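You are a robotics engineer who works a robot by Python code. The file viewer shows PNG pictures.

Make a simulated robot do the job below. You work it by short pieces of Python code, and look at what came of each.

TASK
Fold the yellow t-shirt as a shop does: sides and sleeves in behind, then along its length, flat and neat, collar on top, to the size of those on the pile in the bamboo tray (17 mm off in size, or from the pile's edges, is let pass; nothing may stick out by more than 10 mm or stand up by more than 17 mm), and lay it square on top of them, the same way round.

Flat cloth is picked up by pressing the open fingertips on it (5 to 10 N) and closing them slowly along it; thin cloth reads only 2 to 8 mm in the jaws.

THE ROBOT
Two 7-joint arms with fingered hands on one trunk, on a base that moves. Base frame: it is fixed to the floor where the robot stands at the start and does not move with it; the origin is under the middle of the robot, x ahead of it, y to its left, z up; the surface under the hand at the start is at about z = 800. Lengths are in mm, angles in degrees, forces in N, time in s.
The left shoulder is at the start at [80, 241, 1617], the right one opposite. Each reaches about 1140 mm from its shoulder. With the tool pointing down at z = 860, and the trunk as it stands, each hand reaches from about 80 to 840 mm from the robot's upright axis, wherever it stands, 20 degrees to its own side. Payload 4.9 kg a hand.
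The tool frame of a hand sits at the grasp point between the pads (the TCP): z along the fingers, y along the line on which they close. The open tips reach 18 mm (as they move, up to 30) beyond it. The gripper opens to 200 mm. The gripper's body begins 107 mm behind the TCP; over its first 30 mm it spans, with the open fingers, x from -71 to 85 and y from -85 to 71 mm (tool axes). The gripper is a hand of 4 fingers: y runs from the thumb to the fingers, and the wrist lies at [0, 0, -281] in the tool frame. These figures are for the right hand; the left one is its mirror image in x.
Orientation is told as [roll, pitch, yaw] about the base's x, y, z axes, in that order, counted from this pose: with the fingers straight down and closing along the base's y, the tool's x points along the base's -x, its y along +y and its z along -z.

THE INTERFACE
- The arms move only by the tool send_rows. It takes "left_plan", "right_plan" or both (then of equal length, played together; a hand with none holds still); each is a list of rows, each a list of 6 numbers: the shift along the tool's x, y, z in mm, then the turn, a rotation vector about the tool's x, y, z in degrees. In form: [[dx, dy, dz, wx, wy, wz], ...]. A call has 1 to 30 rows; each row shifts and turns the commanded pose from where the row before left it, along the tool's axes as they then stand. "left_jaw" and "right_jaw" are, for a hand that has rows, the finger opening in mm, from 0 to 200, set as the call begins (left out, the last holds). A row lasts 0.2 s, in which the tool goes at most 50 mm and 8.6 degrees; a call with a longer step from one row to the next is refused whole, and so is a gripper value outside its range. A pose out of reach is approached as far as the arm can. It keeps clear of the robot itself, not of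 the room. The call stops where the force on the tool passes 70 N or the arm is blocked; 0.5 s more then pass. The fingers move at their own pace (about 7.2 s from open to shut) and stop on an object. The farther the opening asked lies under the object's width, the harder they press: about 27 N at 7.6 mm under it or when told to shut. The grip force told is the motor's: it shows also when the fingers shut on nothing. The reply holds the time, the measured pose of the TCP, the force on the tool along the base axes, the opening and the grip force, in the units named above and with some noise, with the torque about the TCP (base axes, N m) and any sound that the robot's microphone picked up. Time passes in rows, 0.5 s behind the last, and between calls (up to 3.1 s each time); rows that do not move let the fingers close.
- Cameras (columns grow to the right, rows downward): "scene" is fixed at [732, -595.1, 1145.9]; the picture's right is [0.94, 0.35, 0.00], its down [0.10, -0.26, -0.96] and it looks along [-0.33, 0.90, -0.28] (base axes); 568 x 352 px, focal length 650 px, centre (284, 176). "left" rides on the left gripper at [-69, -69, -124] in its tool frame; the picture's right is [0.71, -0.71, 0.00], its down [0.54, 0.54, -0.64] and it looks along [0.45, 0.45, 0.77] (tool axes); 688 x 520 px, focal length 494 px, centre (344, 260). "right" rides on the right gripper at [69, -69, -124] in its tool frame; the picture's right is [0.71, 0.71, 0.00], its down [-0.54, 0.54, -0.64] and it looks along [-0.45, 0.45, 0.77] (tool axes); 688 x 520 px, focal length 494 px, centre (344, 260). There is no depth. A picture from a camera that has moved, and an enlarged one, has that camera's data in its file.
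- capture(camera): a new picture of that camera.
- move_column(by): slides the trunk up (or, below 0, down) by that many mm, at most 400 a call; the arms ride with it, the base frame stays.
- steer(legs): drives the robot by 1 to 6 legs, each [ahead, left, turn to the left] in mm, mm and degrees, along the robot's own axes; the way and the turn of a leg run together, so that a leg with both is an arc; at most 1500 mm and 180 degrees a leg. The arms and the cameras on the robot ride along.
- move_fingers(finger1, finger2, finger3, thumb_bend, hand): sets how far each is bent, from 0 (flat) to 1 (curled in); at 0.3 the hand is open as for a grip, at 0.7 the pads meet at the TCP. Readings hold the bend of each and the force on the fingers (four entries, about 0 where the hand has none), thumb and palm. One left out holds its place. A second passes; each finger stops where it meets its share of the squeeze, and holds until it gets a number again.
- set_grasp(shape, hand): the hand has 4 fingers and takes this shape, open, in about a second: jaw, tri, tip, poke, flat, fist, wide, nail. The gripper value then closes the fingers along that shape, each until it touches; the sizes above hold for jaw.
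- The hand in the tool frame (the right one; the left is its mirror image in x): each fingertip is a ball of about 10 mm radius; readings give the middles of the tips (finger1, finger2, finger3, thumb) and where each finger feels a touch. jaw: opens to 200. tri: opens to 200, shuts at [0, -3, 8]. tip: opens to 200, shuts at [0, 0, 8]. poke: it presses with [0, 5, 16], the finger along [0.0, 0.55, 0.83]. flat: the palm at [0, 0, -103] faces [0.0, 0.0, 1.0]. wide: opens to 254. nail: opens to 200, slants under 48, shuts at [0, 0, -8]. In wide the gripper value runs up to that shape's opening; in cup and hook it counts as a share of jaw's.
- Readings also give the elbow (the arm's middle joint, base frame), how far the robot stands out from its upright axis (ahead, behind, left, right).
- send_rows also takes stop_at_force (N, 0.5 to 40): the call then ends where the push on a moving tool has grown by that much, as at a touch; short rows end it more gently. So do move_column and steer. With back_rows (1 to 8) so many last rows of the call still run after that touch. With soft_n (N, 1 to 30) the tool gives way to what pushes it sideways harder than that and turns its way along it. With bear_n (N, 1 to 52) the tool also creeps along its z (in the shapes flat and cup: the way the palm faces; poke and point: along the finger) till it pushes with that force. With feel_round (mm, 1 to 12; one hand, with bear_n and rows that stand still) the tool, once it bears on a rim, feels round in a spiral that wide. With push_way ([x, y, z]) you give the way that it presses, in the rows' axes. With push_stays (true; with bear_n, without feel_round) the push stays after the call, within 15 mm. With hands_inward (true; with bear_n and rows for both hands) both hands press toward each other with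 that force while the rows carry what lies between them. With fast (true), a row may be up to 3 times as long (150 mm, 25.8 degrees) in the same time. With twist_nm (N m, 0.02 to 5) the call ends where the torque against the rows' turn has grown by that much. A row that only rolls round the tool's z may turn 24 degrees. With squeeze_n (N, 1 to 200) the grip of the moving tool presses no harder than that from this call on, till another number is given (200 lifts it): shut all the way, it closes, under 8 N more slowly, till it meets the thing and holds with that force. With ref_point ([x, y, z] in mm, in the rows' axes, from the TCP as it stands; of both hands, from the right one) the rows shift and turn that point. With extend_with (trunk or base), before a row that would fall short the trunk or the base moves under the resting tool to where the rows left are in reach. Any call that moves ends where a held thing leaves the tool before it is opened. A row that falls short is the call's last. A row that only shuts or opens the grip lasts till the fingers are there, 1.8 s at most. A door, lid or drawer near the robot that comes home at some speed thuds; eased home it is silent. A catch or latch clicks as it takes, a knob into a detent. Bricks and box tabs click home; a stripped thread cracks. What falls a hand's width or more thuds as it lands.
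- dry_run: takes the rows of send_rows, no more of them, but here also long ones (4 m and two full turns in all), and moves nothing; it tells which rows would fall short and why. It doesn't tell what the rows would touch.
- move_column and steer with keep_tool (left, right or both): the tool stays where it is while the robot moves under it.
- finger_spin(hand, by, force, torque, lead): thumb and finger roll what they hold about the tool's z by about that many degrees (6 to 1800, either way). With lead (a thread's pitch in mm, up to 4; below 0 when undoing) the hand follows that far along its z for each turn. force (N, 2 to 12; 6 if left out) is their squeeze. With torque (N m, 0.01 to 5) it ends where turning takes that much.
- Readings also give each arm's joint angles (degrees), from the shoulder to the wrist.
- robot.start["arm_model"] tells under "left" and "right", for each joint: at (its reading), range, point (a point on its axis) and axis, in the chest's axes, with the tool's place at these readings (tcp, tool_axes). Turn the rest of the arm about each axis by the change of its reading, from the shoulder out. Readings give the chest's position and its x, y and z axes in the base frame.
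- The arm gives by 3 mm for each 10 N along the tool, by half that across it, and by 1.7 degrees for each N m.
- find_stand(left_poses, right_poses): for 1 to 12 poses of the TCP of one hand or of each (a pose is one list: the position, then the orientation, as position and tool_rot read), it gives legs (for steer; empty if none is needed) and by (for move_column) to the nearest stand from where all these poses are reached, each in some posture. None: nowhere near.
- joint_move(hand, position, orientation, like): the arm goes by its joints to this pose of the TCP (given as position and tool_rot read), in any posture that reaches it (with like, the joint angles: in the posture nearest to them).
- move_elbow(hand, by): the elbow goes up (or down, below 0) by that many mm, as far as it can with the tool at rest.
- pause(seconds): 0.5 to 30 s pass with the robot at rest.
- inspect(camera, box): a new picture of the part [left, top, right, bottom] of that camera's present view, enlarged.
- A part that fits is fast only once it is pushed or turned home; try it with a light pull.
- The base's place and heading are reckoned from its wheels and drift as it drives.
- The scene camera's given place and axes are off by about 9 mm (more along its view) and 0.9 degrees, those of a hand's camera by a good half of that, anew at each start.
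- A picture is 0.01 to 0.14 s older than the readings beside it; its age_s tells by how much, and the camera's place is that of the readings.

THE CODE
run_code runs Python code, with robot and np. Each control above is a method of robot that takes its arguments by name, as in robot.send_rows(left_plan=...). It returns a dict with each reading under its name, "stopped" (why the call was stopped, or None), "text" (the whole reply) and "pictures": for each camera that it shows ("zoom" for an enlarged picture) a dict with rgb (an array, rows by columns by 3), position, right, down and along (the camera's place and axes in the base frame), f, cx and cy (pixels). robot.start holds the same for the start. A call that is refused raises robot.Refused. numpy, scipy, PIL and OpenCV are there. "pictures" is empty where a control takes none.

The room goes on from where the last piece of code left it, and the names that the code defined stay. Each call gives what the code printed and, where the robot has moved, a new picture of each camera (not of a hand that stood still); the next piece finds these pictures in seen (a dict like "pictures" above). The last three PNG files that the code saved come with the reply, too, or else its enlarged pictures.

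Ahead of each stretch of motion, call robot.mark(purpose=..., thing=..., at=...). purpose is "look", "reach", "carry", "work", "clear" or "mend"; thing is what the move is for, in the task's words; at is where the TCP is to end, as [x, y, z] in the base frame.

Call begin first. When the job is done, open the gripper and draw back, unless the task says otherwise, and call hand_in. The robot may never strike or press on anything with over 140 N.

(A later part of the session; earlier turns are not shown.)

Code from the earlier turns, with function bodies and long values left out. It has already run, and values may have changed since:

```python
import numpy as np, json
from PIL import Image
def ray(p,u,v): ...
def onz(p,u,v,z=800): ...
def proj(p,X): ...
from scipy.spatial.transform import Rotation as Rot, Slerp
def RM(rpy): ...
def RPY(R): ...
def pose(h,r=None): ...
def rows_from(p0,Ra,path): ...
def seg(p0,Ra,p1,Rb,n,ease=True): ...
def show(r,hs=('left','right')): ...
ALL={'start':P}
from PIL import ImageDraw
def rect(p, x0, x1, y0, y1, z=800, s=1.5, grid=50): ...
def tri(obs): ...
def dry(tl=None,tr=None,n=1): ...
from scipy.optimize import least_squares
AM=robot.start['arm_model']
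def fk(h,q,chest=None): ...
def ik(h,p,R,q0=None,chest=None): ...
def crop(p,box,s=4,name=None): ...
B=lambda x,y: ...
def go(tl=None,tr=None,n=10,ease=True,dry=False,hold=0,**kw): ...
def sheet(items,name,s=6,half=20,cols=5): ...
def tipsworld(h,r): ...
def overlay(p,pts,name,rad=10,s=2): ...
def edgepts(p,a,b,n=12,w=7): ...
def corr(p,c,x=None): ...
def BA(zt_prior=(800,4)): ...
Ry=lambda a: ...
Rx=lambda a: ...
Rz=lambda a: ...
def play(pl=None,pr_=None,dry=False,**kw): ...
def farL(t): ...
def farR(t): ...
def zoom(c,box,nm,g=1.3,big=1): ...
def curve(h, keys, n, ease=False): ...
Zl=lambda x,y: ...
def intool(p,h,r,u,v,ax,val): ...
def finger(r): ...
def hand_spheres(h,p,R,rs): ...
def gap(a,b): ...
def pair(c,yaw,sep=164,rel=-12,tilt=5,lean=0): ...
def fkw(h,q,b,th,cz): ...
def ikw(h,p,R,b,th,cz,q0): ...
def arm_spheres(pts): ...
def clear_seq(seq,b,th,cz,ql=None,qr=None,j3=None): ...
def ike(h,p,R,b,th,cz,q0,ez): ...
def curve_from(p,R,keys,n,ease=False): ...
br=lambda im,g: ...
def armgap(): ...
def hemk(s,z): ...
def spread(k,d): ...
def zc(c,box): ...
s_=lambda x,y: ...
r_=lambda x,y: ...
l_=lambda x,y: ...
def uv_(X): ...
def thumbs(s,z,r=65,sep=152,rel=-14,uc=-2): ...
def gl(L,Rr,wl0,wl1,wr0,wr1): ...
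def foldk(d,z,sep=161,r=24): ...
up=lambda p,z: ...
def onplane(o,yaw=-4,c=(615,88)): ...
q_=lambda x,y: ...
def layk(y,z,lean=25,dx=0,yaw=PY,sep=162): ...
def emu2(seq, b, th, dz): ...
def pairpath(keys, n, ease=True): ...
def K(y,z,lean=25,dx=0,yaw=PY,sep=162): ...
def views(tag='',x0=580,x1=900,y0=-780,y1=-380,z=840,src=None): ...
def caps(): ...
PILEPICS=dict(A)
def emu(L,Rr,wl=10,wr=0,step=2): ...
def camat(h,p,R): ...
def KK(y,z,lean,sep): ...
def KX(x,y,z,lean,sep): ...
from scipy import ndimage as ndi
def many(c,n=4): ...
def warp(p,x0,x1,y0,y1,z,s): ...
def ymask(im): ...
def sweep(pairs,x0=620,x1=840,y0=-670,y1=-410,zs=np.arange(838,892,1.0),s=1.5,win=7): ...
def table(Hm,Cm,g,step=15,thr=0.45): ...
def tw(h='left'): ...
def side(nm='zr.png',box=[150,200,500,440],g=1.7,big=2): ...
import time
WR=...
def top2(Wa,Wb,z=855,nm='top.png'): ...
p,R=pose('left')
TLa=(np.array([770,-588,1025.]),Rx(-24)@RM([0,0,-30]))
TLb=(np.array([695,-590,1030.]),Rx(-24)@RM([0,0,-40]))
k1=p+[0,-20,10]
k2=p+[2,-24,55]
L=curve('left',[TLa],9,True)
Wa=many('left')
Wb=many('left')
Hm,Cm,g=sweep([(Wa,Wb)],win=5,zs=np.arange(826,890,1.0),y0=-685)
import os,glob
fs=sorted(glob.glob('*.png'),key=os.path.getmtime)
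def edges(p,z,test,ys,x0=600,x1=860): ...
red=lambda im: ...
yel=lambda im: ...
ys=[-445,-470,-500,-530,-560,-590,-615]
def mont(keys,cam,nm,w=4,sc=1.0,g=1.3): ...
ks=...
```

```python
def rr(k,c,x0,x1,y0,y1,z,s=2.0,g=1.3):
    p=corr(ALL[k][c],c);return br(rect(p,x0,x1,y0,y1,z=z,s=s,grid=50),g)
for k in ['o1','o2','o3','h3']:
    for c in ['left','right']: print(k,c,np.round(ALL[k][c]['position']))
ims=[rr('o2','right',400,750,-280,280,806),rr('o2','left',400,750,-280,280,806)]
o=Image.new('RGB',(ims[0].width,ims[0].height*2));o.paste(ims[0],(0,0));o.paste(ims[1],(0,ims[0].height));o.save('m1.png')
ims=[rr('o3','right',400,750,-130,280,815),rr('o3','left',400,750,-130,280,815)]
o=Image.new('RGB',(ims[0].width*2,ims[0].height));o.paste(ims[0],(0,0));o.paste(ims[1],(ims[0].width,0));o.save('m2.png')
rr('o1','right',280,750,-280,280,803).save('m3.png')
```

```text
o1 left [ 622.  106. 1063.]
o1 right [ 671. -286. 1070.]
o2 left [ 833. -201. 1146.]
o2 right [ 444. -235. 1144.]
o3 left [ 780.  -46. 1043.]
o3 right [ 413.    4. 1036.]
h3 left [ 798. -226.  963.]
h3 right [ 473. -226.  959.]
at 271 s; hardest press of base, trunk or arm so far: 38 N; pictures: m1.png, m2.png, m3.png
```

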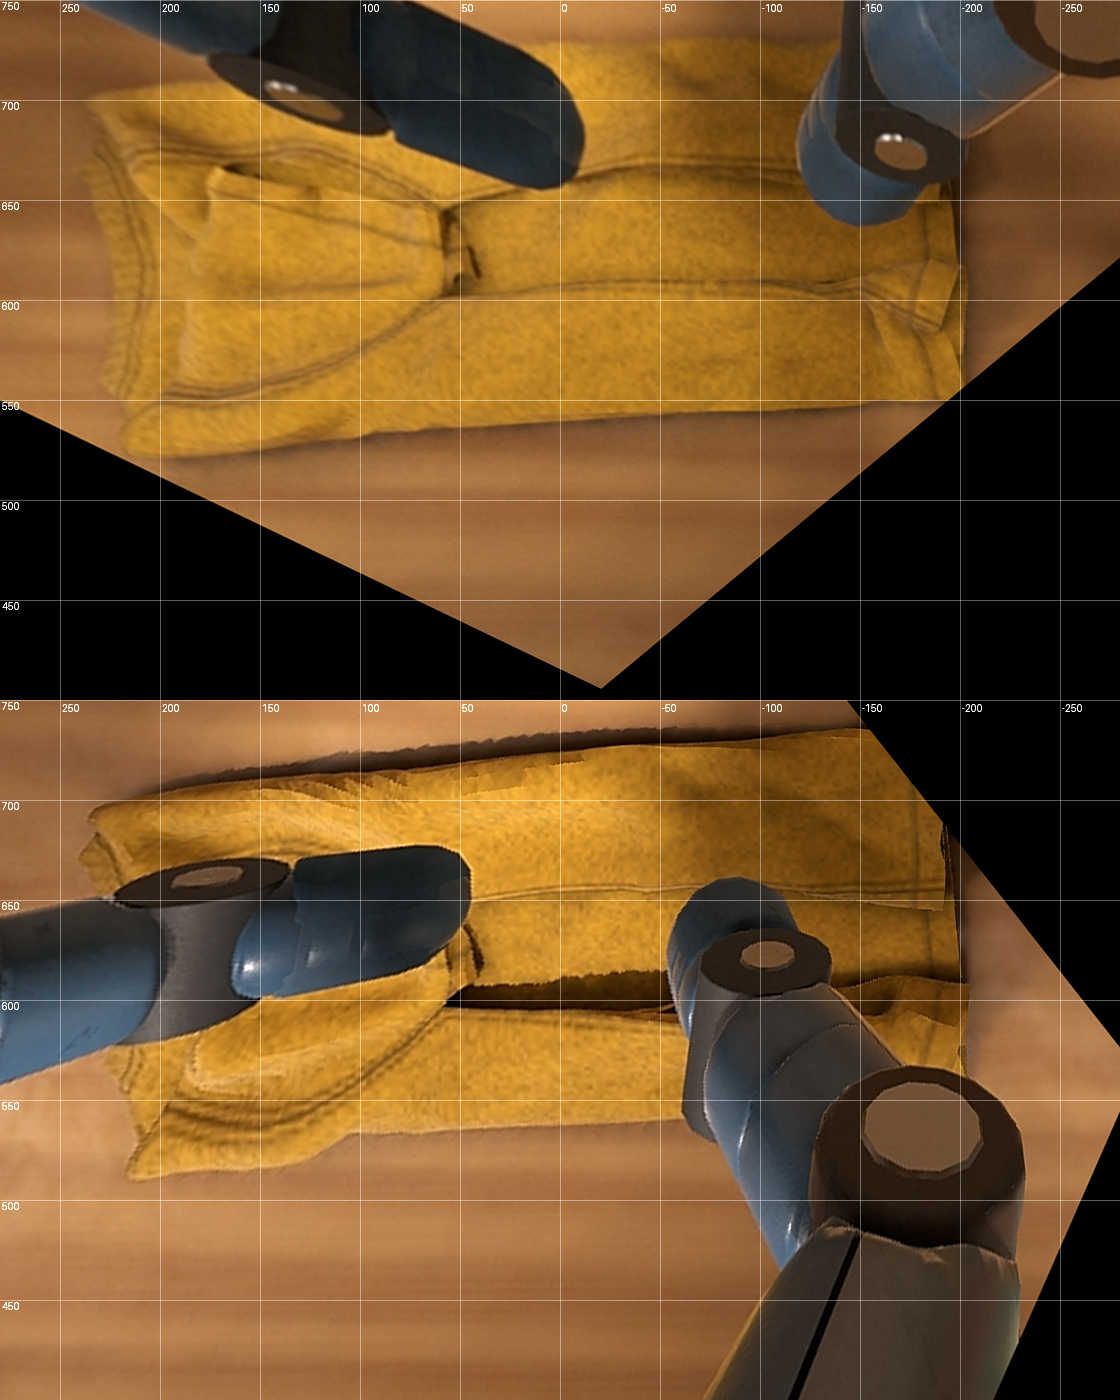

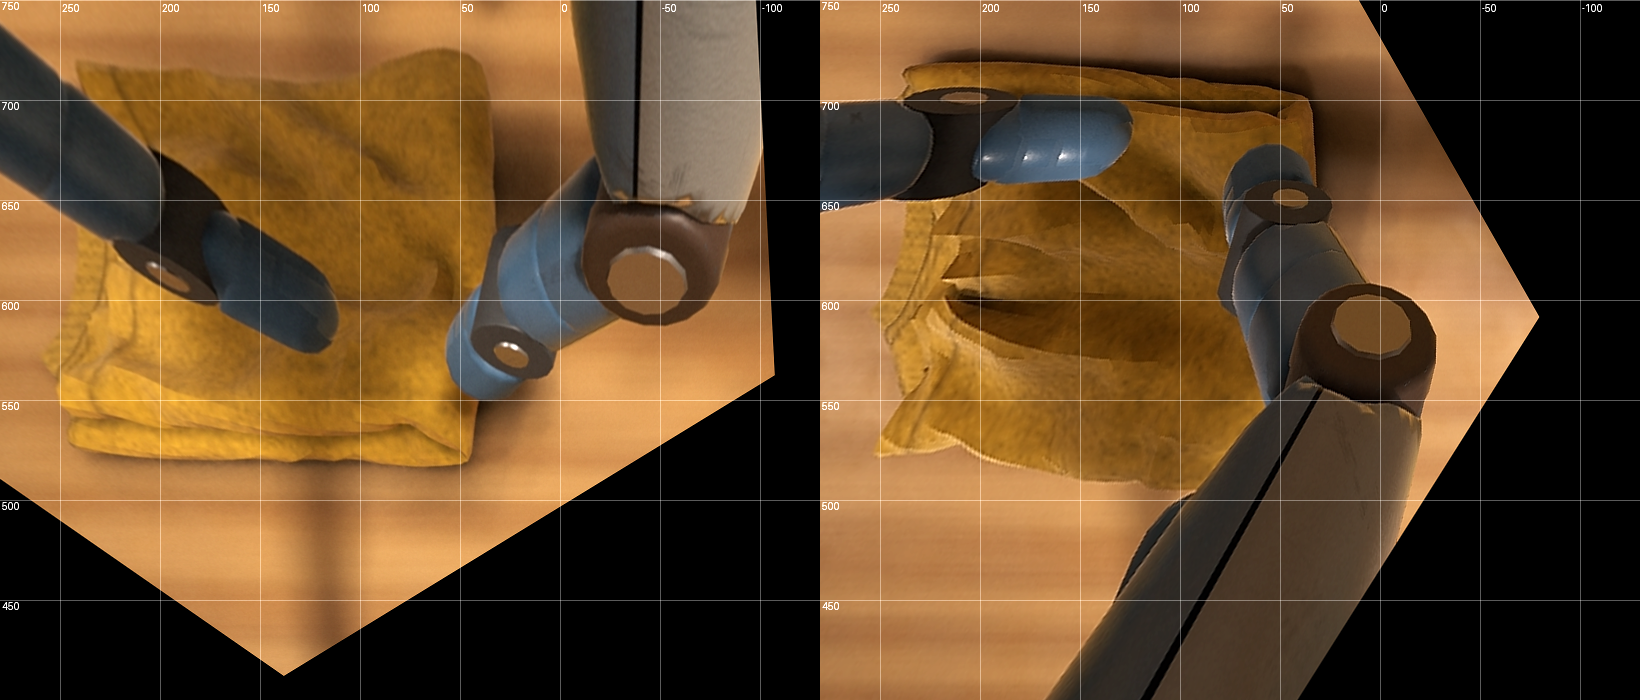

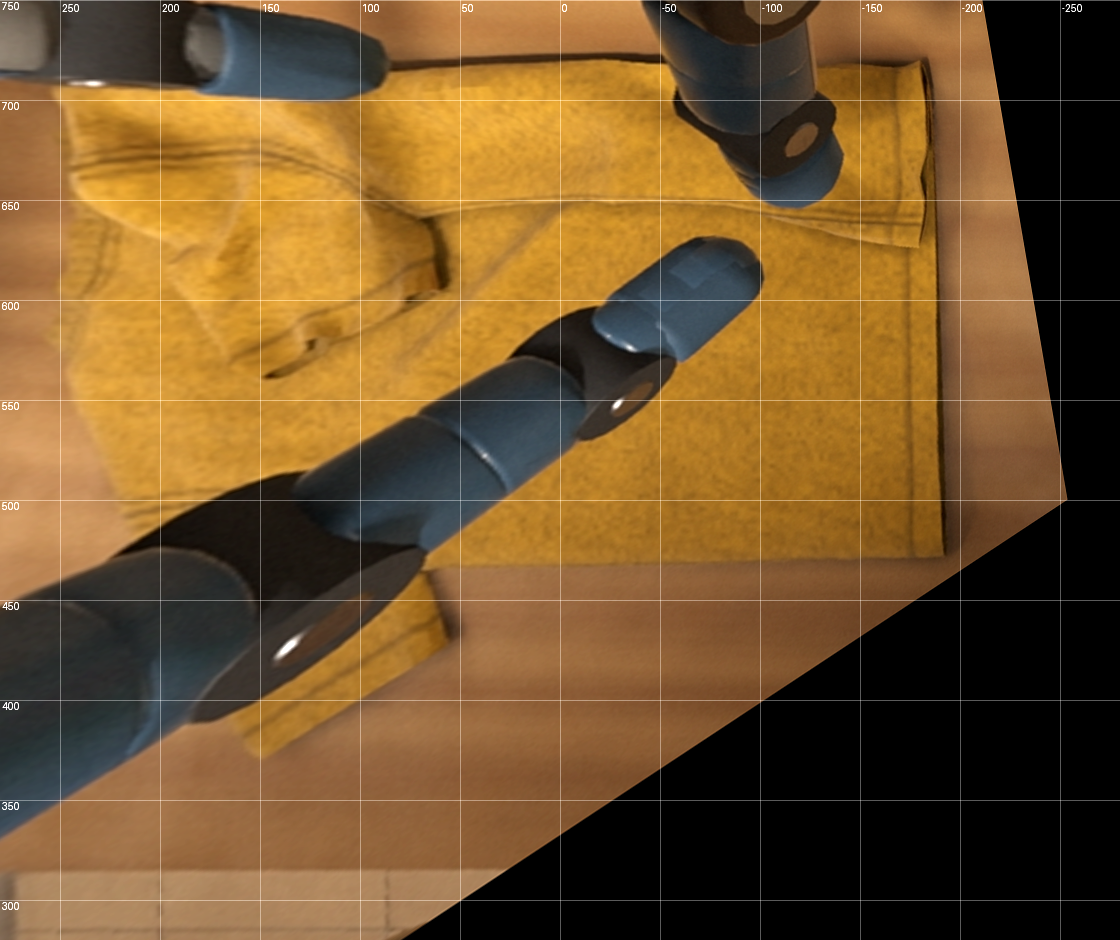

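```python
ims=[]
for k,c in [('d1','left'),('d1','right'),('look1','right'),('look2','right'),('look2','left')]:
    if c in ALL[k]:
        p=corr(ALL[k][c],c);print(k,c,np.round(p['position']),np.round(p['along'],2))
        ims.append(br(rect(p,150,1050,-1200,-100,z=798,s=0.6,grid=100),1.5))
for p in [WR,PILEPICS['left'],PILEPICS['right']]:
    ims.append(br(rect(dict(p,rgb=np.asarray(p['rgb']).astype('u1')),150,1050,-1200,-100,z=798,s=0.6,grid=100),1.5))
W_,H_=ims[0].size;o=Image.new('RGB',(W_*3,H_*3))
for i,im in enumerate(ims): o.paste(im,((i%3)*W_,(i//3)*H_))
o.save('m1.png')
print(robot.start['arm_model']['left'])
```

```text
d1 left [ 503. -712. 1177.] [ 0.13  0.68 -0.72]
d1 right [ 321. -445. 1173.] [ 0.67 -0.26 -0.7 ]
look1 right [ 602. -106. 1219.] [ 0.1  -0.64 -0.77]
look2 right [ 603. -107. 1073.] [ 0.1  -0.64 -0.77]
look2 left [ 648.  294. 1005.] [-0.46  0.45 -0.76]
{'at': [10.63, 9.85, 3.78, 104.18, -0.67, -113.86, 75.36], 'range': [[-107.0, 107.0], [-66.0, 124.0], [-147.0, 147.0], [2.0, 147.0], [-164.0, 164.0], [-115.0, 115.0], [-172.0, 172.0]], 'point': [[73.3, 240.9, 110.7], [73.7, 240.9, 0.4], [96.8, 245.2, -131.7], [190.1, 265.3, -432.7], [323.2, 299.5, -416.2], [570.8, 364.4, -301.1], [571.3, 364.4, -371.1]], 'axis': [[-0.0039, 0.0, 1.0], [0.1845, -0.9828, 0.0007], [-0.1719, -0.0316, 0.9846], [0.248, -0.9687, 0.0123], [-0.8822, -0.2311, -0.4102], [0.2527, -0.9675, 0.0016], [-0.0065, -0.0001, 1.0]], 'slides': [False, False, False, False, False, False, False], 'tcp': [572.7, 364.4, -581.8], 'tool_axes': [[-1.0, 0.0001, -0.0065], [0.0001, 1.0, 0.0001], [0.0065, 0.0001, -1.0]]}
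at 271 s; hardest press of base, trunk or arm so far: 38 N; pictures: m1.png
```

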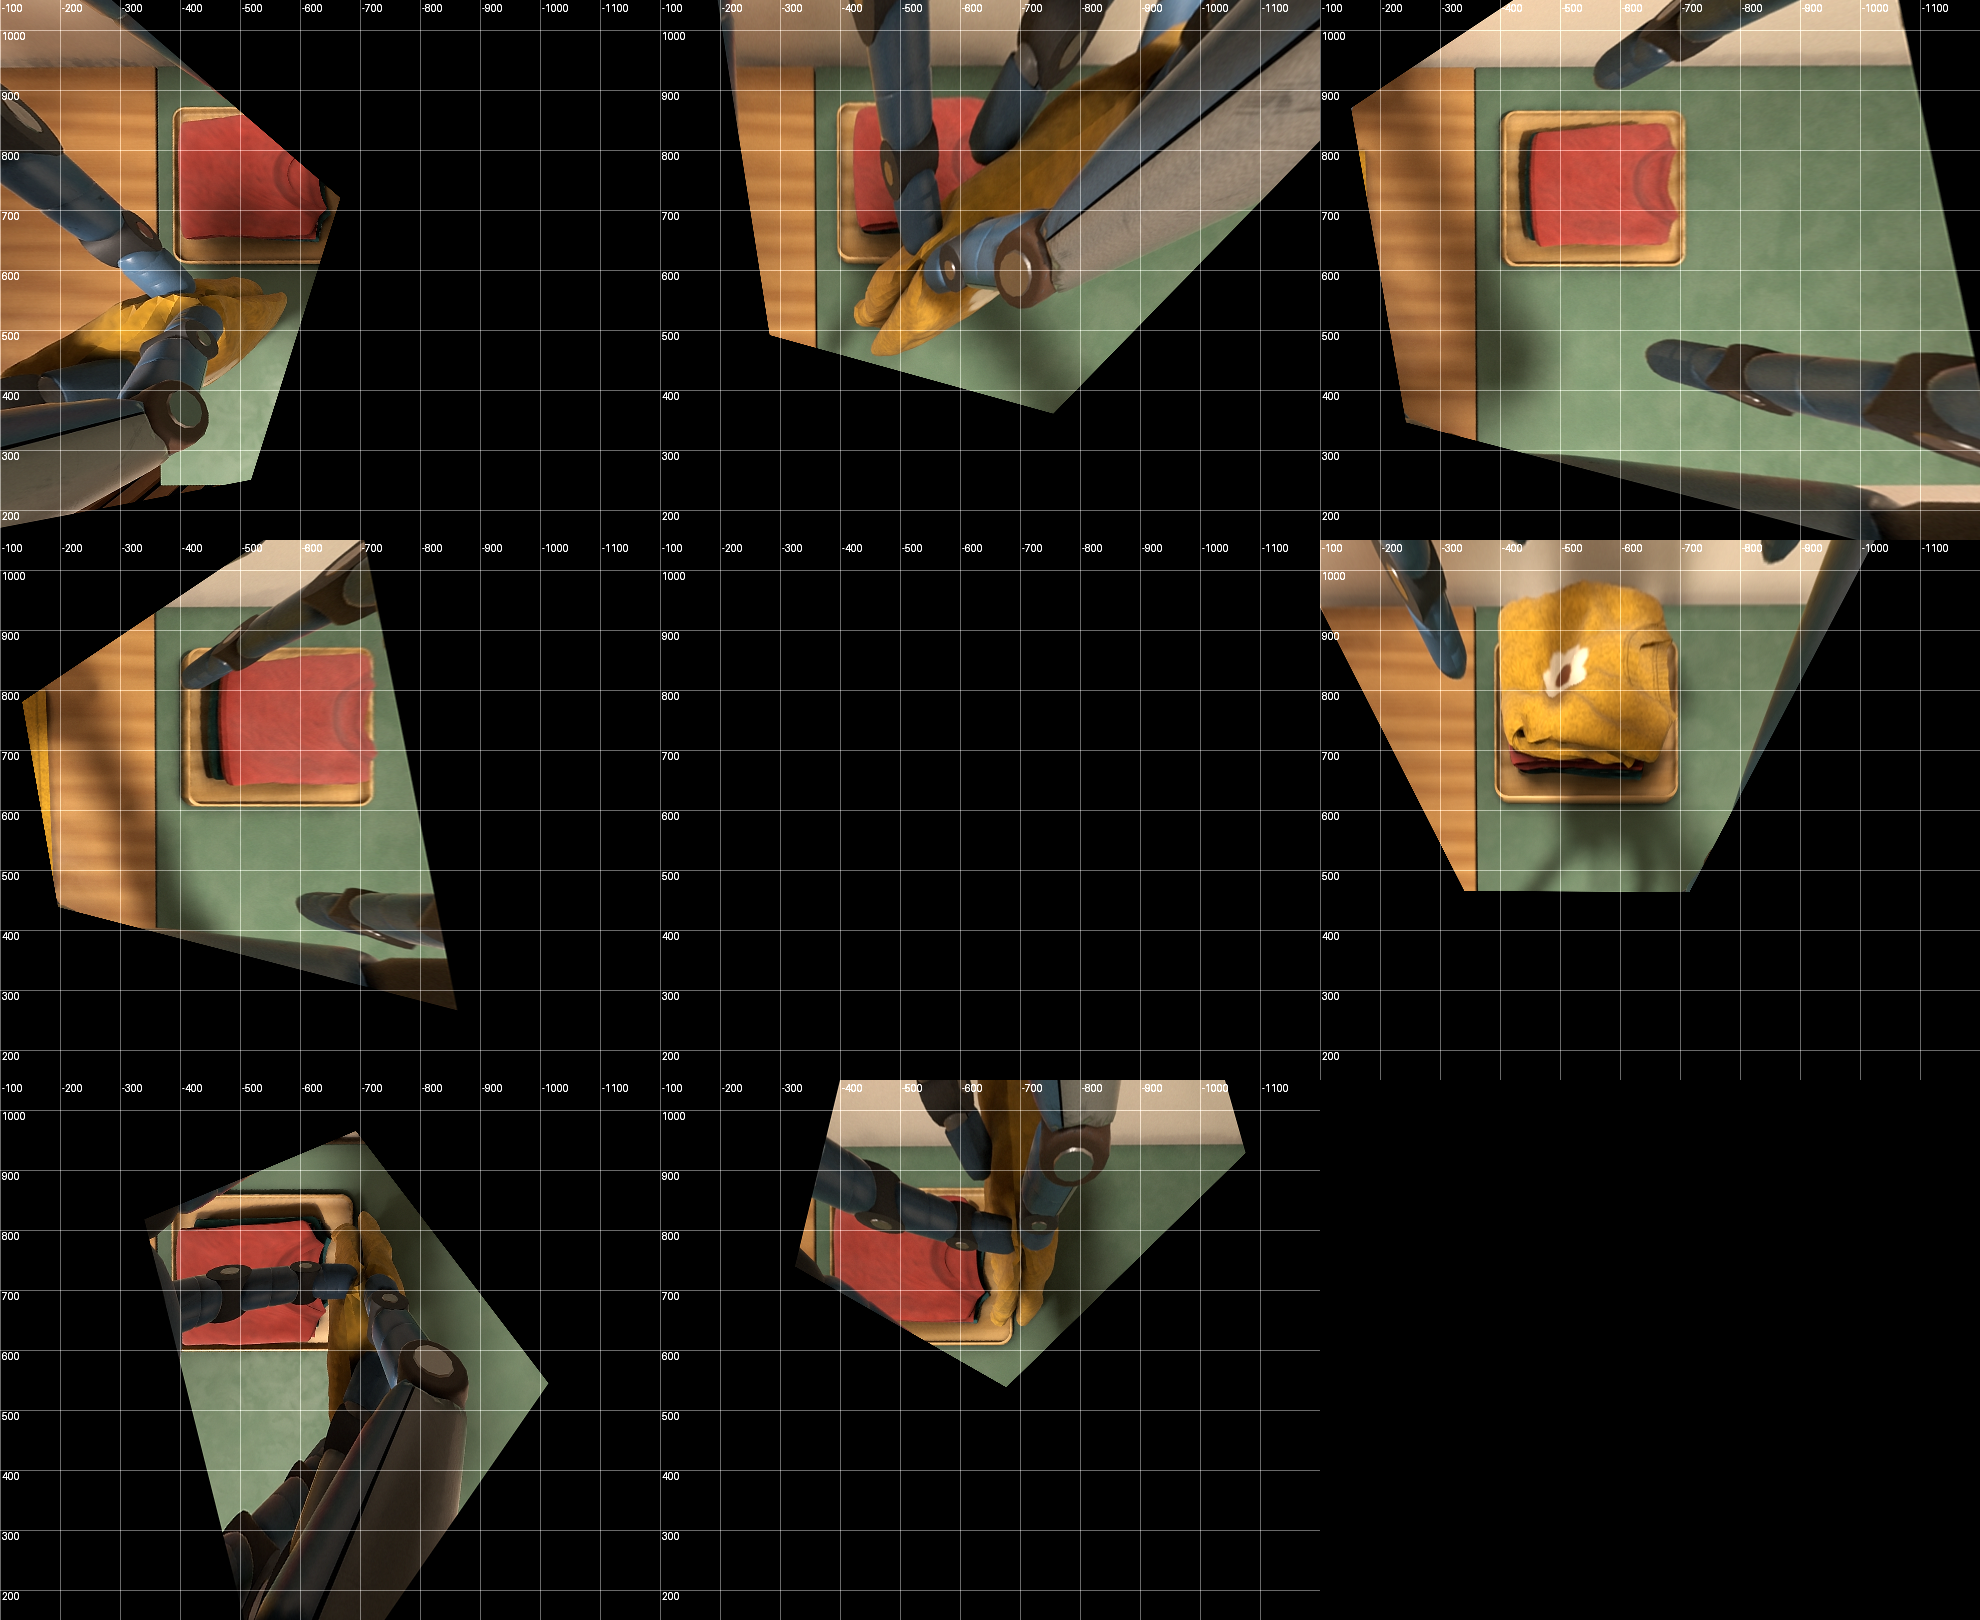

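```python
def P2(c,yaw,sep=150,lean=0,tilt=None,rel=None):
    tilt=TL_ if tilt is None else tilt;rel=RL_ if rel is None else rel
    return pair(c,yaw,sep=sep,rel=rel,tilt=tilt,lean=-lean)   # lean>0: wrists toward +y
best=[]
for sep in (140,146,152):
  for tilt in (8,10,12,14):
    for rel in (-10,-13,-16):
        a,b=pair([724,-445,860],2,sep=sep,rel=rel,tilt=tilt,lean=-28)
        gs=[round(gap(hand_spheres('left',*a,[s_,w_]*2),hand_spheres('right',*b,[s_,w_]*2))) for s_,w_ in [(146,35),(146,22),(146,10),(115,10)]]
        H=hand_spheres('left',*a,[146,35]*2);best.append((min(gs),sep,tilt,rel,gs,round((H[:,0]+H[:,3]).max())))
for b_ in sorted(best,reverse=True)[:14]: print(b_)
TL_,RL_=10,-13
def fs(xc,yc,yaw=0):
    Q=Rz(yaw);o=np.array([xc,yc,0.]);Ls=[];Rs=[]
    for s_,z,ln in [(-200,835,-35),(-50,840,25),(-50,840,-25),(-425,828,-25),(-25,850,35),(-215,1030,0)]:
        a,b=P2(o+Q@np.array([0,s_,z]),yaw,lean=ln);Ls.append([*a[0],*RPY(a[1])]);Rs.append([*b[0],*RPY(b[1])])
    r=robot.find_stand(left_poses=[list(map(float,x)) for x in Ls],right_poses=[list(map(float,x)) for x in Rs]);print((xc,yc,yaw),r['text'][:260])
for cand in [(440,-220,0),(440,-280,0),(420,-385,0),(440,-385,-10)]: fs(*cand)
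```

```text
(5, 146, 14, -10, [8, 8, 6, 5], 951)
(4, 152, 14, -10, [7, 7, 7, 4], 954)
(4, 152, 12, -10, [8, 8, 4, 5], 955)
(4, 140, 14, -10, [8, 8, 4, 5], 948)
(2, 146, 12, -10, [9, 9, 2, 6], 952)
(1, 152, 14, -13, [13, 7, 1, 14], 953)
(1, 140, 12, -10, [8, 8, 1, 3], 949)
(0, 152, 10, -10, [9, 7, 0, 6], 956)
(-1, 146, 14, -13, [12, 5, -1, 10], 950)
(-2, 152, 12, -13, [10, 4, -2, 13], 954)
(-2, 146, 10, -10, [8, 6, -2, 7], 953)
(-2, 140, 10, -10, [7, 6, -2, 1], 950)
(-3, 140, 14, -13, [12, 5, -3, 4], 947)
(-4, 152, 8, -10, [8, 3, -4, 7], 956)
(440, -220, 0) legs: [[0.0, 0.0, -15.0]]
by: -200.0
(440, -280, 0) legs: [[75.0, -150.0, 0.0]]
by: -100.0
(420, -385, 0) legs: [[150.0, -225.0, 0.0]]
by: -100.0
(440, -385, -10) legs: [[75.0, -150.0, 0.0]]
by: -500.0
at 271 s; hardest press of base, trunk or arm so far: 38 N; pictures: scene
```

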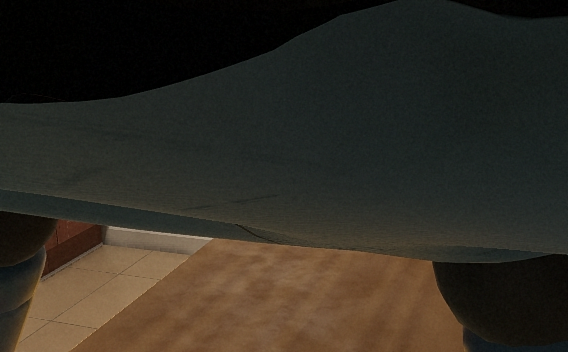

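```python
TL_,RL_=13,-10
def fs1(xc,yc,yaw,lst):
    Q=Rz(yaw);o=np.array([xc,yc,0.]);out=[]
    for s_,z,ln in lst:
        a,b=P2(o+Q@np.array([0,s_,z]),yaw,sep=146,lean=ln)
        t=[]
        for kw in (dict(left_poses=[list(map(float,[*a[0],*RPY(a[1])]))]),dict(right_poses=[list(map(float,[*b[0],*RPY(b[1])]))])):
            r=robot.find_stand(**kw);t.append((r.get('legs'),r.get('by')))
        out.append(((s_,ln),t))
    print((xc,yc,yaw));[print('  ',o_) for o_ in out]
lst=[(-200,835,-35),(-50,840,25),(-50,840,-25),(-425,828,-25),(-425,828,-10),(-25,850,35),(-215,1030,0)]
for cand in [(440,-220,0),(430,-200,-10),(440,-100,0)]: fs1(*cand,lst)
```

```text
(440, -220, 0)
   ((-200, -35), [([], -200.0), ([], 0.0)])
   ((-50, 25), [([], 0.0), ([], 0.0)])
   ((-50, -25), [([], 0.0), ([], 0.0)])
   ((-425, -25), [([[0.0, 0.0, -30.0]], -300.0), ([], -100.0)])
   ((-425, -10), [([[0.0, 0.0, -15.0]], -300.0), ([], 0.0)])
   ((-25, 35), [([], 0.0), ([], 0.0)])
   ((-215, 0), [([], 0.0), ([], 0.0)])
(430, -200, -10)
   ((-200, -35), [([[0.0, -75.0, 0.0]], -100.0), ([], 0.0)])
   ((-50, 25), [([], 0.0), ([], 0.0)])
   ((-50, -25), [([], 0.0), ([], 0.0)])
   ((-425, -25), [([[75.0, -150.0, 0.0]], -200.0), ([], 0.0)])
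   ((-425, -10), [([[0.0, 0.0, -15.0]], -200.0), ([], 0.0)])
   ((-25, 35), [([], 0.0), ([], -100.0)])
   ((-215, 0), [([], 0.0), ([], 0.0)])
(440, -100, 0)
   ((-200, -35), [([], -100.0), ([], 0.0)])
   ((-50, 25), [([], 0.0), ([], -100.0)])
   ((-50, -25), [([], 0.0), ([], 0.0)])
   ((-425, -25), [([[0.0, 0.0, -15.0]], -200.0), ([], 0.0)])
   ((-425, -10), [([], -200.0), ([], 0.0)])
   ((-25, 35), [([], 0.0), ([], -100.0)])
   ((-215, 0), [([], 0.0), ([], 0.0)])
at 271 s; hardest press of base, trunk or arm so far: 38 N; pictures: scene
```

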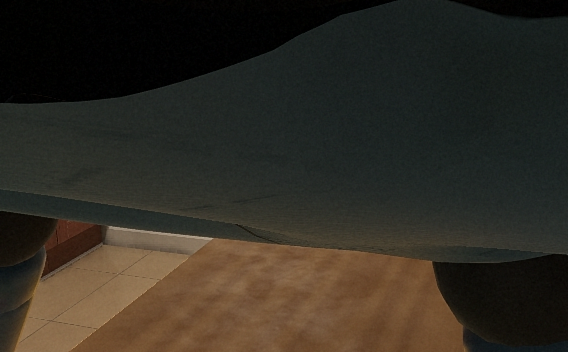

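```python
def fs(xc,yc,yaw=0,lst=None):
    Q=Rz(yaw);o=np.array([xc,yc,0.]);Ls=[];Rs=[]
    for s_,z,ln in lst:
        a,b=P2(o+Q@np.array([0,s_,z]),yaw,sep=146,lean=ln);Ls.append([*a[0],*RPY(a[1])]);Rs.append([*b[0],*RPY(b[1])])
    r=robot.find_stand(left_poses=[list(map(float,x)) for x in Ls],right_poses=[list(map(float,x)) for x in Rs])
    lg=r.get('legs');s=''
    if lg:
        b=np.array([-13.8,-152.7]);th=-48.3
        for a_,l_,t_ in lg: b=b+(Rz(th)@[a_,l_,0])[:2];th+=t_
        s=(np.round(b),th)
    print((xc,yc,yaw),lg,r.get('by'),s)
lst=[(-200,835,-33),(-50,840,25),(-50,840,-22),(-425,828,-25),(-25,850,35),(-215,1030,0)]
for cand in [(480,120,0),(520,120,0),(480,200,0),(540,200,0),(600,240,0),(480,120,20),(520,150,30)]: fs(*cand,lst=lst)
```

```text
(480, 120, 0) [[-75.0, 150.0, 0.0]] -200.0 (array([48.,  3.]), -48.3)
(520, 120, 0) [[-75.0, 225.0, 0.0], [0.0, 0.0, -15.0]] -100.0 (array([104.,  53.]), -63.3)
(480, 200, 0) [[-150.0, 225.0, 0.0]] -200.0 (array([ 54., 109.]), -48.3)
(540, 200, 0) [[-75.0, 225.0, 0.0]] -200.0 (array([104.,  53.]), -48.3)
(600, 240, 0) [[-75.0, 300.0, 0.0]] -200.0 (array([160., 103.]), -48.3)
(480, 120, 20) [[0.0, 150.0, 0.0]] -100.0 (array([ 98., -53.]), -48.3)
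(520, 150, 30) [[0.0, 225.0, 0.0]] -200.0 (array([154.,  -3.]), -48.3)
at 271 s; hardest press of base, trunk or arm so far: 38 N; pictures: scene
```

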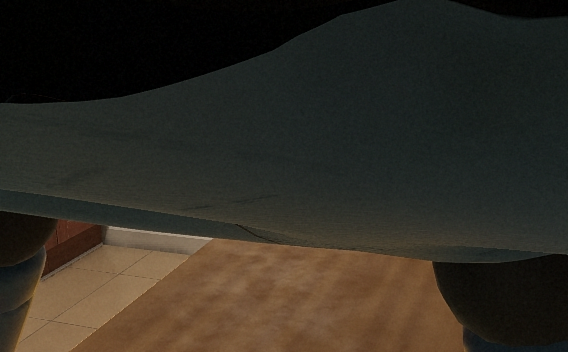

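```python
def ik2(h,p,R,b,th,cz,q0,m=6):
    Q=Rz(-th);pp=Q@(np.array(p)-[b[0],b[1],0]);RR=Q@R;rg=np.array(AM[h]['range']);lo=rg[:,0]+m;hi=rg[:,1]-m;lo[3]=22
    def f(q):
        a,B,_=fk(h,q,[6,0,cz]);return np.r_[a-pp,Rot.from_matrix(B@RR.T).as_rotvec(degrees=True)*5,(q-q0)*0.02]
    s=least_squares(f,np.clip(q0,lo+.1,hi-.1),bounds=(lo,hi),max_nfev=30);return s.x,np.linalg.norm(s.fun[:6])
Q0={'left':np.array([50,45,-70,80,55,-80,140.]),'right':np.array([0,62,-92,85,48,-88,-40.])}
def test(xc,yc,yaw,th,cz,lst,b=(-13.8,-152.7),v=False):
    Q=Rz(yaw);o=np.array([xc,yc,0.]);res=[]
    for s_,z,ln in lst:
        a,bb=P2(o+Q@np.array([0,s_,z]),yaw,sep=146,lean=ln);e=[];pts=[];qs=[]
        for h,t in (('left',a),('right',bb)):
            q,er=ik2(h,t[0],t[1],b,th,cz,Q0[h]);e.append(round(er));pts.append(fkw(h,q,b,th,cz)[2]);qs.append(np.round(q).astype(int).tolist())
        HL=hand_spheres('left',*a,[146,25]*2);HR=hand_spheres('right',*bb,[146,25]*2);aL=arm_spheres(pts[0]);aR=arm_spheres(pts[1])
        g_=round(min(gap(aL,np.r_[HR,aR]),gap(aR,HL)));low=round(min((aL[:,2]-aL[:,3]).min(),(aR[:,2]-aR[:,3]).min()))
        res.append((e[0],e[1],g_,low))
        if v: print('   ',s_,ln,e,g_,low,qs)
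    print((xc,yc,yaw,th,cz),res)
t0=time.time()
for cand in [(440,-200,0,-48.3,1367),(440,-130,0,-48.3,1367),(430,-200,15,-48.3,1367),(440,-130,0,-48.3,1267),(500,110,0,-10,1417),(500,110,0,-20,1417),(480,110,0,-30,1367)]: test(*cand,lst)
print(time.time()-t0)
```

```text
(440, -200, 0, -48.3, 1367) [(70, 0, 184, 994), (0, 0, 184, 1055), (50, 0, 182, 991), (0, 0, 167, 1018), (0, 0, 181, 1041), (75, 0, 184, 1072)]
(440, -130, 0, -48.3, 1367) [(77, 0, 184, 985), (0, 0, 183, 1055), (35, 0, 181, 976), (29, 0, 178, 1016), (1, 0, 180, 1041), (68, 0, 184, 1074)]
(430, -200, 15, -48.3, 1367) [(45, 0, 184, 995), (19, 0, 184, 1049), (80, 0, 183, 1012), (0, 0, 170, 1043), (9, 0, 184, 1038), (102, 0, 184, 1039)]
(440, -130, 0, -48.3, 1267) [(37, 0, 184, 863), (0, 0, 107, 1055), (62, 0, 184, 907), (6, 0, 184, 937), (0, 0, 100, 1041), (25, 0, 184, 1090)]
(500, 110, 0, -10, 1417) [(0, 0, 155, 1012), (0, 0, 24, 1030), (0, 0, 133, 987), (0, 0, 150, 1043), (0, 0, -24, 1016), (0, 0, 145, 1147)]
(500, 110, 0, -20, 1417) [(0, 0, 162, 997), (0, 0, 29, 1043), (0, 0, 136, 1004), (0, 0, 157, 1043), (0, 0, -8, 1041), (0, 0, 149, 1137)]
(480, 110, 0, -30, 1367) [(21, 0, 177, 944), (0, 0, 134, 1055), (0, 0, 145, 980), (21, 0, 177, 1019), (0, 0, 134, 1041), (0, 0, 115, 1132)]
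2.0647313594818115
at 271 s; hardest press of base, trunk or arm so far: 38 N; pictures: none, as the robot has not moved
```

```python
TL_,RL_=14,-10
GL,GR=P2([724,-447.5,858.5],2.5,sep=140,lean=22)
def tipsat(h,t,w,sp=146):
    m=-1 if h=='left' else 1;r_=w/2+10
    T=np.array([[sp*m,0,-13 if sp>140 else 7],[0,r_,8],[-sp*m,0,-13 if sp>140 else 7],[0,-r_,8]],float);return np.round(T@t[1].T+t[0])
for w in (70,0): print(w,tipsat('left',GL,w).tolist(),tipsat('right',GR,w).tolist())
up=np.array([0,14,40.])
WL=(GL[0]+[-6,25,95],GL[1]);WR_=(GR[0]+[-150,10,95],GR[1])
L=curve('left',[(np.array([765,-495,1000.]),Rx(-23)@Ry(7)@RM([0,0,-22])),WL,(GL[0]+up+[-2,0,0],GL[1])],27,True)
Rr=curve('right',[(np.array([470,-480,975.]),Rx(-14)@Ry(-12)@RM([0,0,-22])),WR_,(GR[0]+up+[-2,0,0],GR[1])],27,True)
def gaps(L,Rr,w0,w1,sp=146):
    f=lambda a,b,i:(min(b,a+5.5*i) if b>a else max(b,a-5.5*i))/2+10
    HL=[hand_spheres('left',*x,[sp,f(w0[0],w1[0],i)]*2) for i,x in enumerate(L)];HR=[hand_spheres('right',*x,[sp,f(w0[1],w1[1],i)]*2) for i,x in enumerate(Rr)]
    print('gap',[round(gap(a,b)) for a,b in zip(HL,HR)]);print('maxx',round(max((H[:,0]+H[:,3]).max() for H in HL)),'low',[round(min((H[:,2]-H[:,3]).min() for H in HH)) for HH in (HL,HR)])
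gaps([pose('left')]+L,[pose('right')]+Rr,(200,200),(70,70))
play(L,Rr,dry=True)
lst=[(-200,850,-28),(-50,840,20),(-50,840,-20),(-425,835,-20),(-25,850,25),(-215,1030,0)]
TL_,RL_=8,-10
for cand in [(560,230,0,0,1517),(560,230,0,0,1417),(530,230,0,0,1417),(560,280,0,0,1417)]: test(*cand,lst,b=(0,0))
TL_,RL_=14,-10
```

```text
70 [[938.0, -470.0, 847.0], [798.0, -407.0, 833.0], [656.0, -409.0, 893.0], [786.0, -488.0, 870.0]] [[511.0, -442.0, 828.0], [662.0, -411.0, 836.0], [791.0, -450.0, 912.0], [650.0, -495.0, 866.0]]
0 [[938.0, -470.0, 847.0], [793.0, -438.0, 847.0], [656.0, -409.0, 893.0], [791.0, -456.0, 855.0]] [[511.0, -442.0, 828.0], [657.0, -444.0, 848.0], [791.0, -450.0, 912.0], [655.0, -463.0, 855.0]]
gap [40, 44, 49, 55, 63, 71, 80, 84, 82, 79, 76, 75, 72, 69, 64, 58, 49, 39, 37, 34, 28, 26, 25, 22, 15, 9, 8, 8]
maxx 947 low [862, 857]
every row is in reach
left fingertips at the last pose, as now bent (base frame): [[897.0, -456.0, 876.0], [806.0, -333.0, 848.0], [685.0, -410.0, 909.0], [777.0, -532.0, 937.0]]
right fingertips at the last pose, as now bent (base frame): [[509.0, -427.0, 869.0], [668.0, -336.0, 855.0], [789.0, -436.0, 953.0], [640.0, -542.0, 928.0]]
(560, 230, 0, 0, 1517) [(0, 0, 109, 1062), (0, 0, 19, 1068), (0, 0, 90, 1068), (29, 0, 100, 1063), (0, 0, 0, 1069), (0, 0, 109, 1173)]
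(560, 230, 0, 0, 1417) [(0, 0, 119, 1041), (0, 0, 26, 1046), (0, 0, 97, 996), (0, 0, 101, 1063), (0, 0, 5, 1041), (0, 0, 116, 1141)]
(530, 230, 0, 0, 1417) [(0, 0, 126, 1046), (0, 0, 32, 1038), (0, 0, 104, 990), (0, 0, 118, 1063), (0, 0, 11, 1033), (0, 0, 122, 1145)]
(560, 280, 0, 0, 1417) [(0, 0, 118, 1019), (0, 0, 9, 1050), (0, 0, 89, 1003), (0, 0, 113, 1063), (0, 0, -14, 1046), (0, 0, 112, 1143)]
at 271 s; hardest press of base, trunk or arm so far: 38 N; pictures: scene
```

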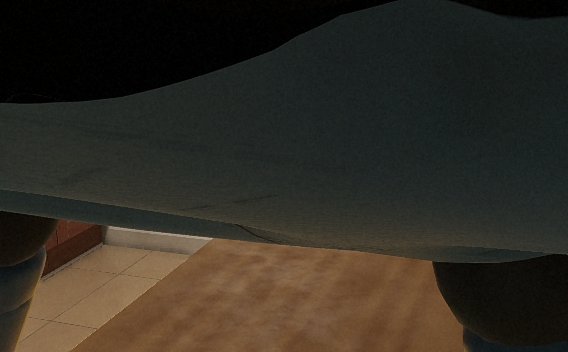

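```python
robot.mark(purpose='mend',thing='folded yellow t-shirt: take it off the pile to fold its side in deeper',at=[724,-447,858])
r=robot.set_grasp(shape='tip',hand='left');show(r,('left',))
L=curve('left',[(np.array([765,-495,1000.]),Rx(-23)@Ry(7)@RM([0,0,-22])),WL,(GL[0]+up+[-2,0,0],GL[1])],27,True)
Rr=curve('right',[(np.array([470,-480,975.]),Rx(-14)@Ry(-12)@RM([0,0,-22])),WR_,(GR[0]+up+[-2,0,0],GR[1])],27,True)
r=play(L,Rr,left_jaw=70,right_jaw=70)
print(tw('left'),tw('right'))
```

```text
t 271.9 stopped None
left pos [695.4, -590.8, 1030.5] rot [-19.4, -15.1, -37.0] F [-0.3, -2.0, -0.2] w 199.5 gf 0.1 ff [0.1, 0.0, 0.0, 0.0, 0.0, 0.0] 
   tips [[-143.4, 0.3, -10.3], [-0.7, 110.4, 7.8], [141.8, 0.4, -8.9], [0.2, -110.3, 7.5]] q [49.6, 47.9, -72.2, 89.5, 52.3, -79.0, 126.4]
t 277.7 stopped None
left pos [792.5, -429.7, 900.0] rot [-24.2, 8.7, -12.2] F [-0.4, -1.5, 1.0] w 69.3 gf 0.1 ff [0.0, 0.1, 0.0, 0.0, 0.0, 0.0] 
   tips [[-145.9, -0.3, -12.9], [0.5, 44.0, 7.7], [145.0, -0.8, -12.5], [0.4, -44.6, 8.0]] q [56.3, 44.0, -64.8, 64.5, 63.7, -80.7, 123.7]
right pos [652.3, -436.0, 898.3] rot [-20.2, -16.5, -2.0] F [1.3, 3.6, 0.6] w 70.8 gf 0.1 ff [0.0, 0.0, 0.0, 0.0, 0.0, 0.1] 
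   tips [[144.0, 0.3, -10.7], [-0.4, 45.2, 7.7], [-144.4, -0.4, -10.6], [0.7, -45.1, 7.9]] q [-21.1, 62.2, -95.3, 55.6, 41.5, -71.6, -42.4]
[[ 936.3 -455.7  889.7]
 [ 796.1 -392.7  875.3]
 [ 655.1 -395.5  933.5]
 [ 784.4 -472.9  910.9]] [[ 511.6 -427.1  866.9]
 [ 660.6 -396.5  876.5]
 [ 787.9 -437.4  949. ]
 [ 647.7 -480.9  905.9]]
at 278 s; hardest press of base, trunk or arm so far: 38 N; pictures: scene, right, left
```

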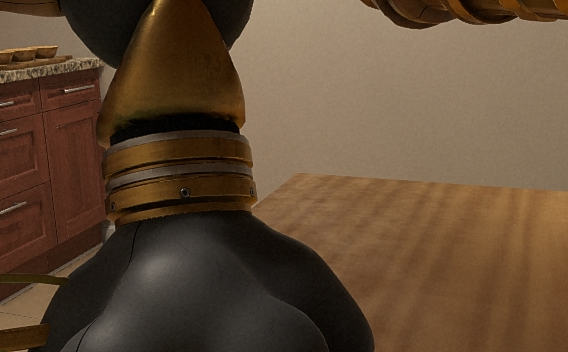

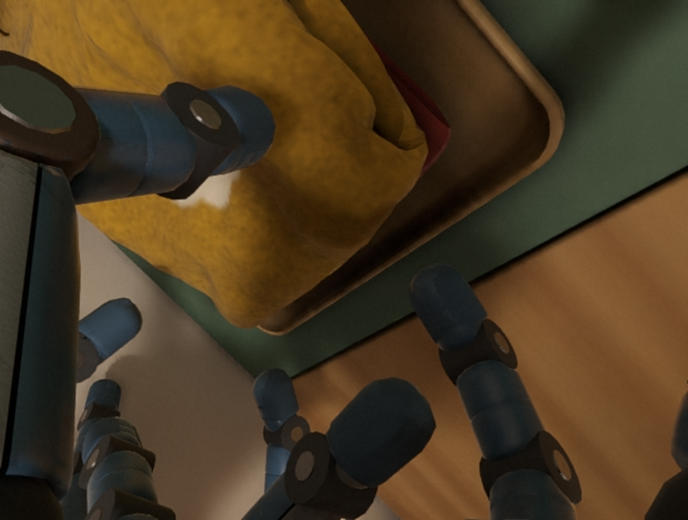

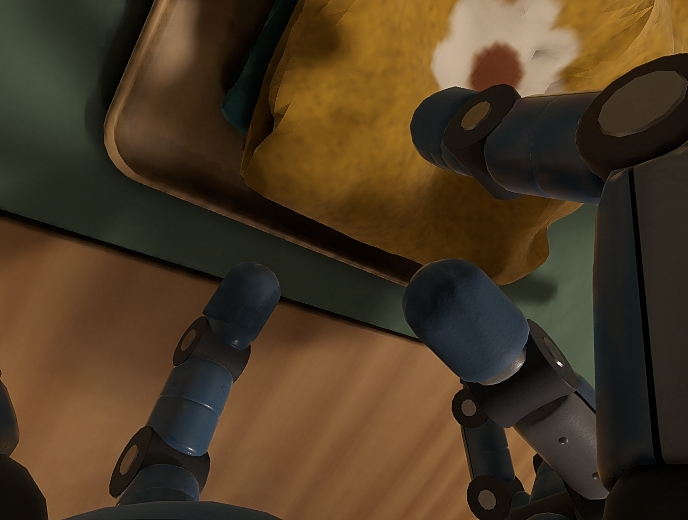

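```python
A=views('',x0=590,x1=870,y0=-560,y1=-370,z=845)
print([np.round(A[c]['position']) for c in A])
Image.open('top.png').resize((1520,1120),Image.BICUBIC).save('top.png')
```

```text
[array([ 876., -461., 1030.]), array([ 548., -453., 1012.])]
at 278 s; hardest press of base, trunk or arm so far: 38 N; pictures: top.png
```

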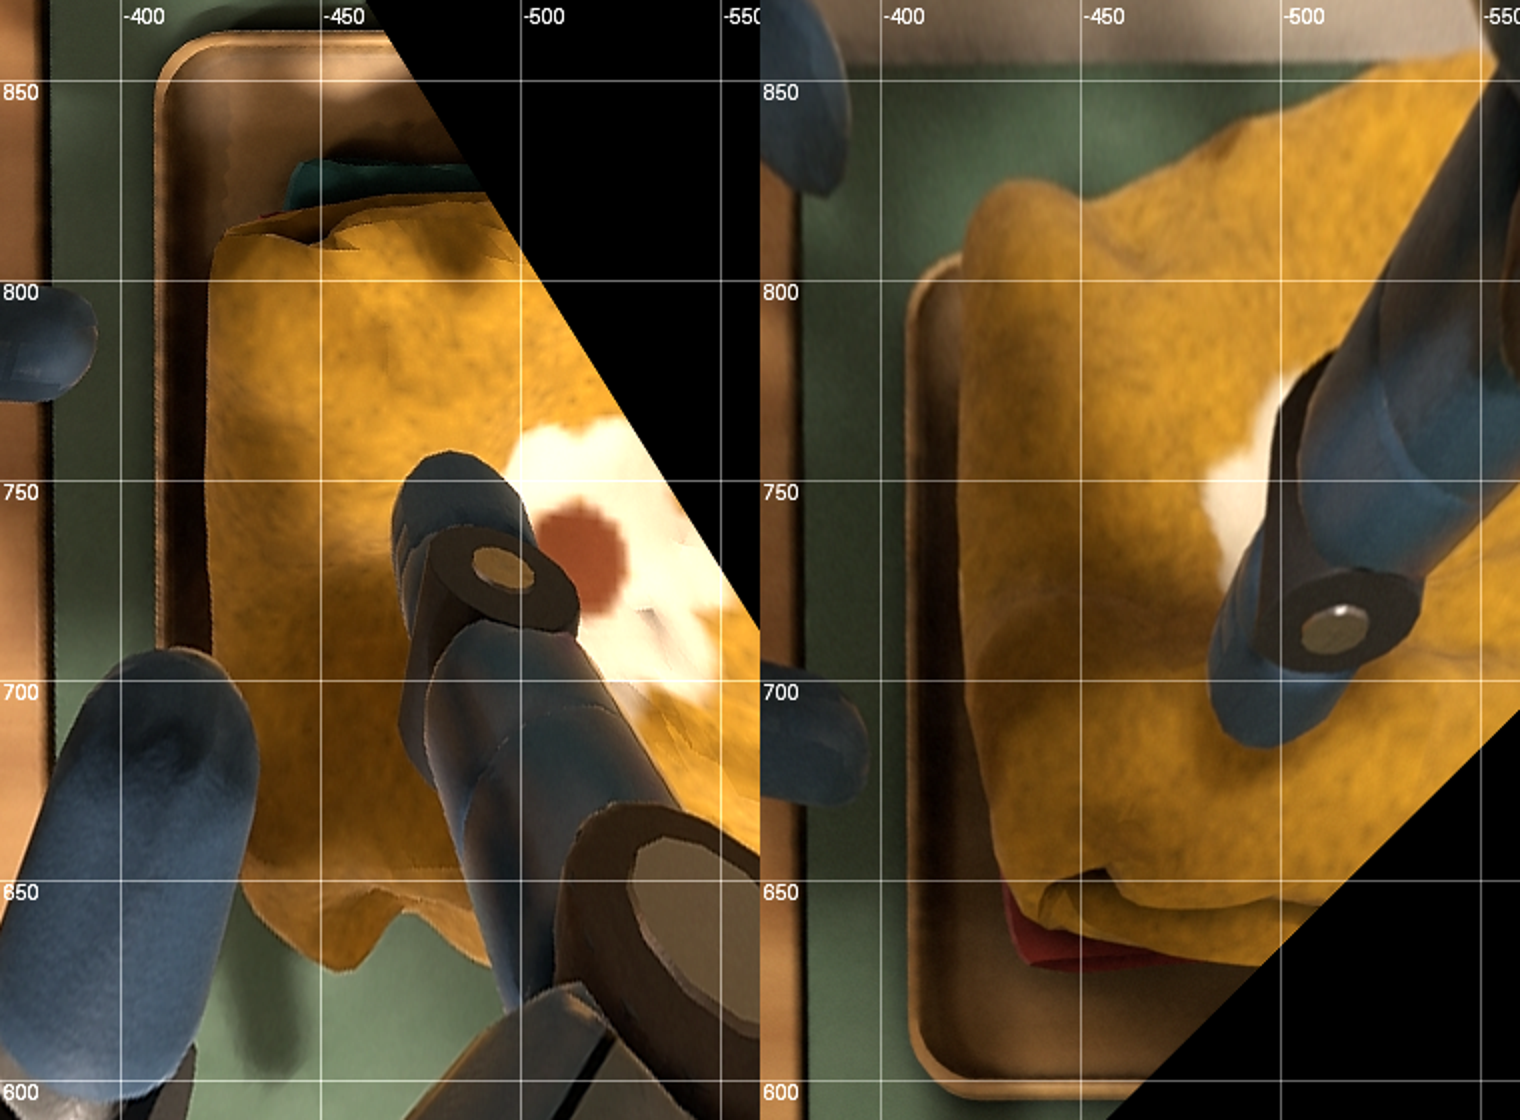

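```python
L=curve('left',[GL],6,True);Rr=curve('right',[GR],6,True)
r=play(L,Rr)
print(tw('left'),tw('right'))
V0=caps()
pl,Rl=pose('left');pr,Rr_=pose('right')
L=curve('left',[(pl+[0,0,2],Rl)],14,False);Rr=curve('right',[(pr+[0,0,2],Rr_)],14,False)
r=play(L,Rr,left_jaw=0,right_jaw=0,squeeze_n=20)
print(tw('left'),tw('right'))
im=Image.new('RGB',(1376,520));im.paste(br(Image.fromarray(V0['left']['rgb']),1.5),(0,0));im.paste(br(Image.fromarray(V0['right']['rgb']),1.4),(688,0));im.save('before.png')
```

```text
t 279.5 stopped None
left pos [793.8, -444.7, 857.9] rot [-24.2, 9.1, -12.3] F [0.6, -2.3, 2.0] w 69.3 gf 0.1 ff [0.1, 0.1, 0.0, 0.0, 0.0, 0.0] 
   tips [[-145.9, -0.3, -12.9], [0.5, 44.0, 7.7], [145.0, -0.8, -12.5], [0.4, -44.6, 8.0]] q [51.3, 44.6, -64.4, 55.2, 65.6, -75.6, 119.7]
right pos [654.2, -450.4, 858.6] rot [-20.0, -16.9, -1.5] F [-0.3, 5.0, 2.5] w 70.8 gf 0.0 ff [0.0, 0.0, 0.0, 0.0, 0.1, 0.1] 
   tips [[144.0, 0.3, -10.7], [-0.4, 45.2, 7.7], [-144.4, -0.4, -10.6], [0.7, -45.1, 7.9]] q [-22.9, 59.7, -95.0, 48.7, 40.5, -65.9, -44.7]
[[ 937.5 -470.9  846.6]
 [ 797.3 -407.6  833.2]
 [ 656.7 -410.3  892.4]
 [ 785.7 -487.9  868.8]] [[ 513.7 -442.8  826.3]
 [ 662.2 -410.8  837. ]
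 [ 789.5 -450.7  910.2]
 [ 650.  -495.4  866.1]]
t 286.1 stopped None
left pos [794.1, -445.5, 859.8] rot [-24.2, 9.1, -12.3] F [-0.6, -1.3, 1.8] w 0.0 gf 8.8 ff [0.0, 0.0, 0.0, 0.1, 0.0, 0.0] 
   tips [[-115.9, 0.7, 6.4], [-0.9, 12.0, 10.4], [122.8, 0.1, 3.5], [0.4, -11.9, 10.9]] q [51.2, 44.7, -64.3, 55.4, 65.6, -75.8, 119.9]
right pos [654.1, -450.0, 860.2] rot [-20.0, -16.9, -1.5] F [0.9, 4.7, 1.0] w 0.0 gf 20.3 ff [0.0, 0.0, 0.1, 0.0, 0.0, 0.0] 
   tips [[116.4, 0.2, 5.8], [-0.1, 11.6, 13.9], [-115.5, -0.2, 7.6], [-0.2, -7.1, 10.4]] q [-22.8, 59.8, -95.0, 49.1, 40.5, -66.2, -44.6]
[[ 904.5 -471.6  835.4]
 [ 794.2 -438.7  845.4]
 [ 674.8 -420.9  876. ]
 [ 789.7 -460.2  854.9]] [[ 544.3 -448.9  821.1]
 [ 659.3 -444.   843.9]
 [ 766.6 -455.7  887. ]
 [ 656.2 -460.3  853.2]]
at 286 s; hardest press of base, trunk or arm so far: 38 N; pictures: scene, right, left, before.png
```

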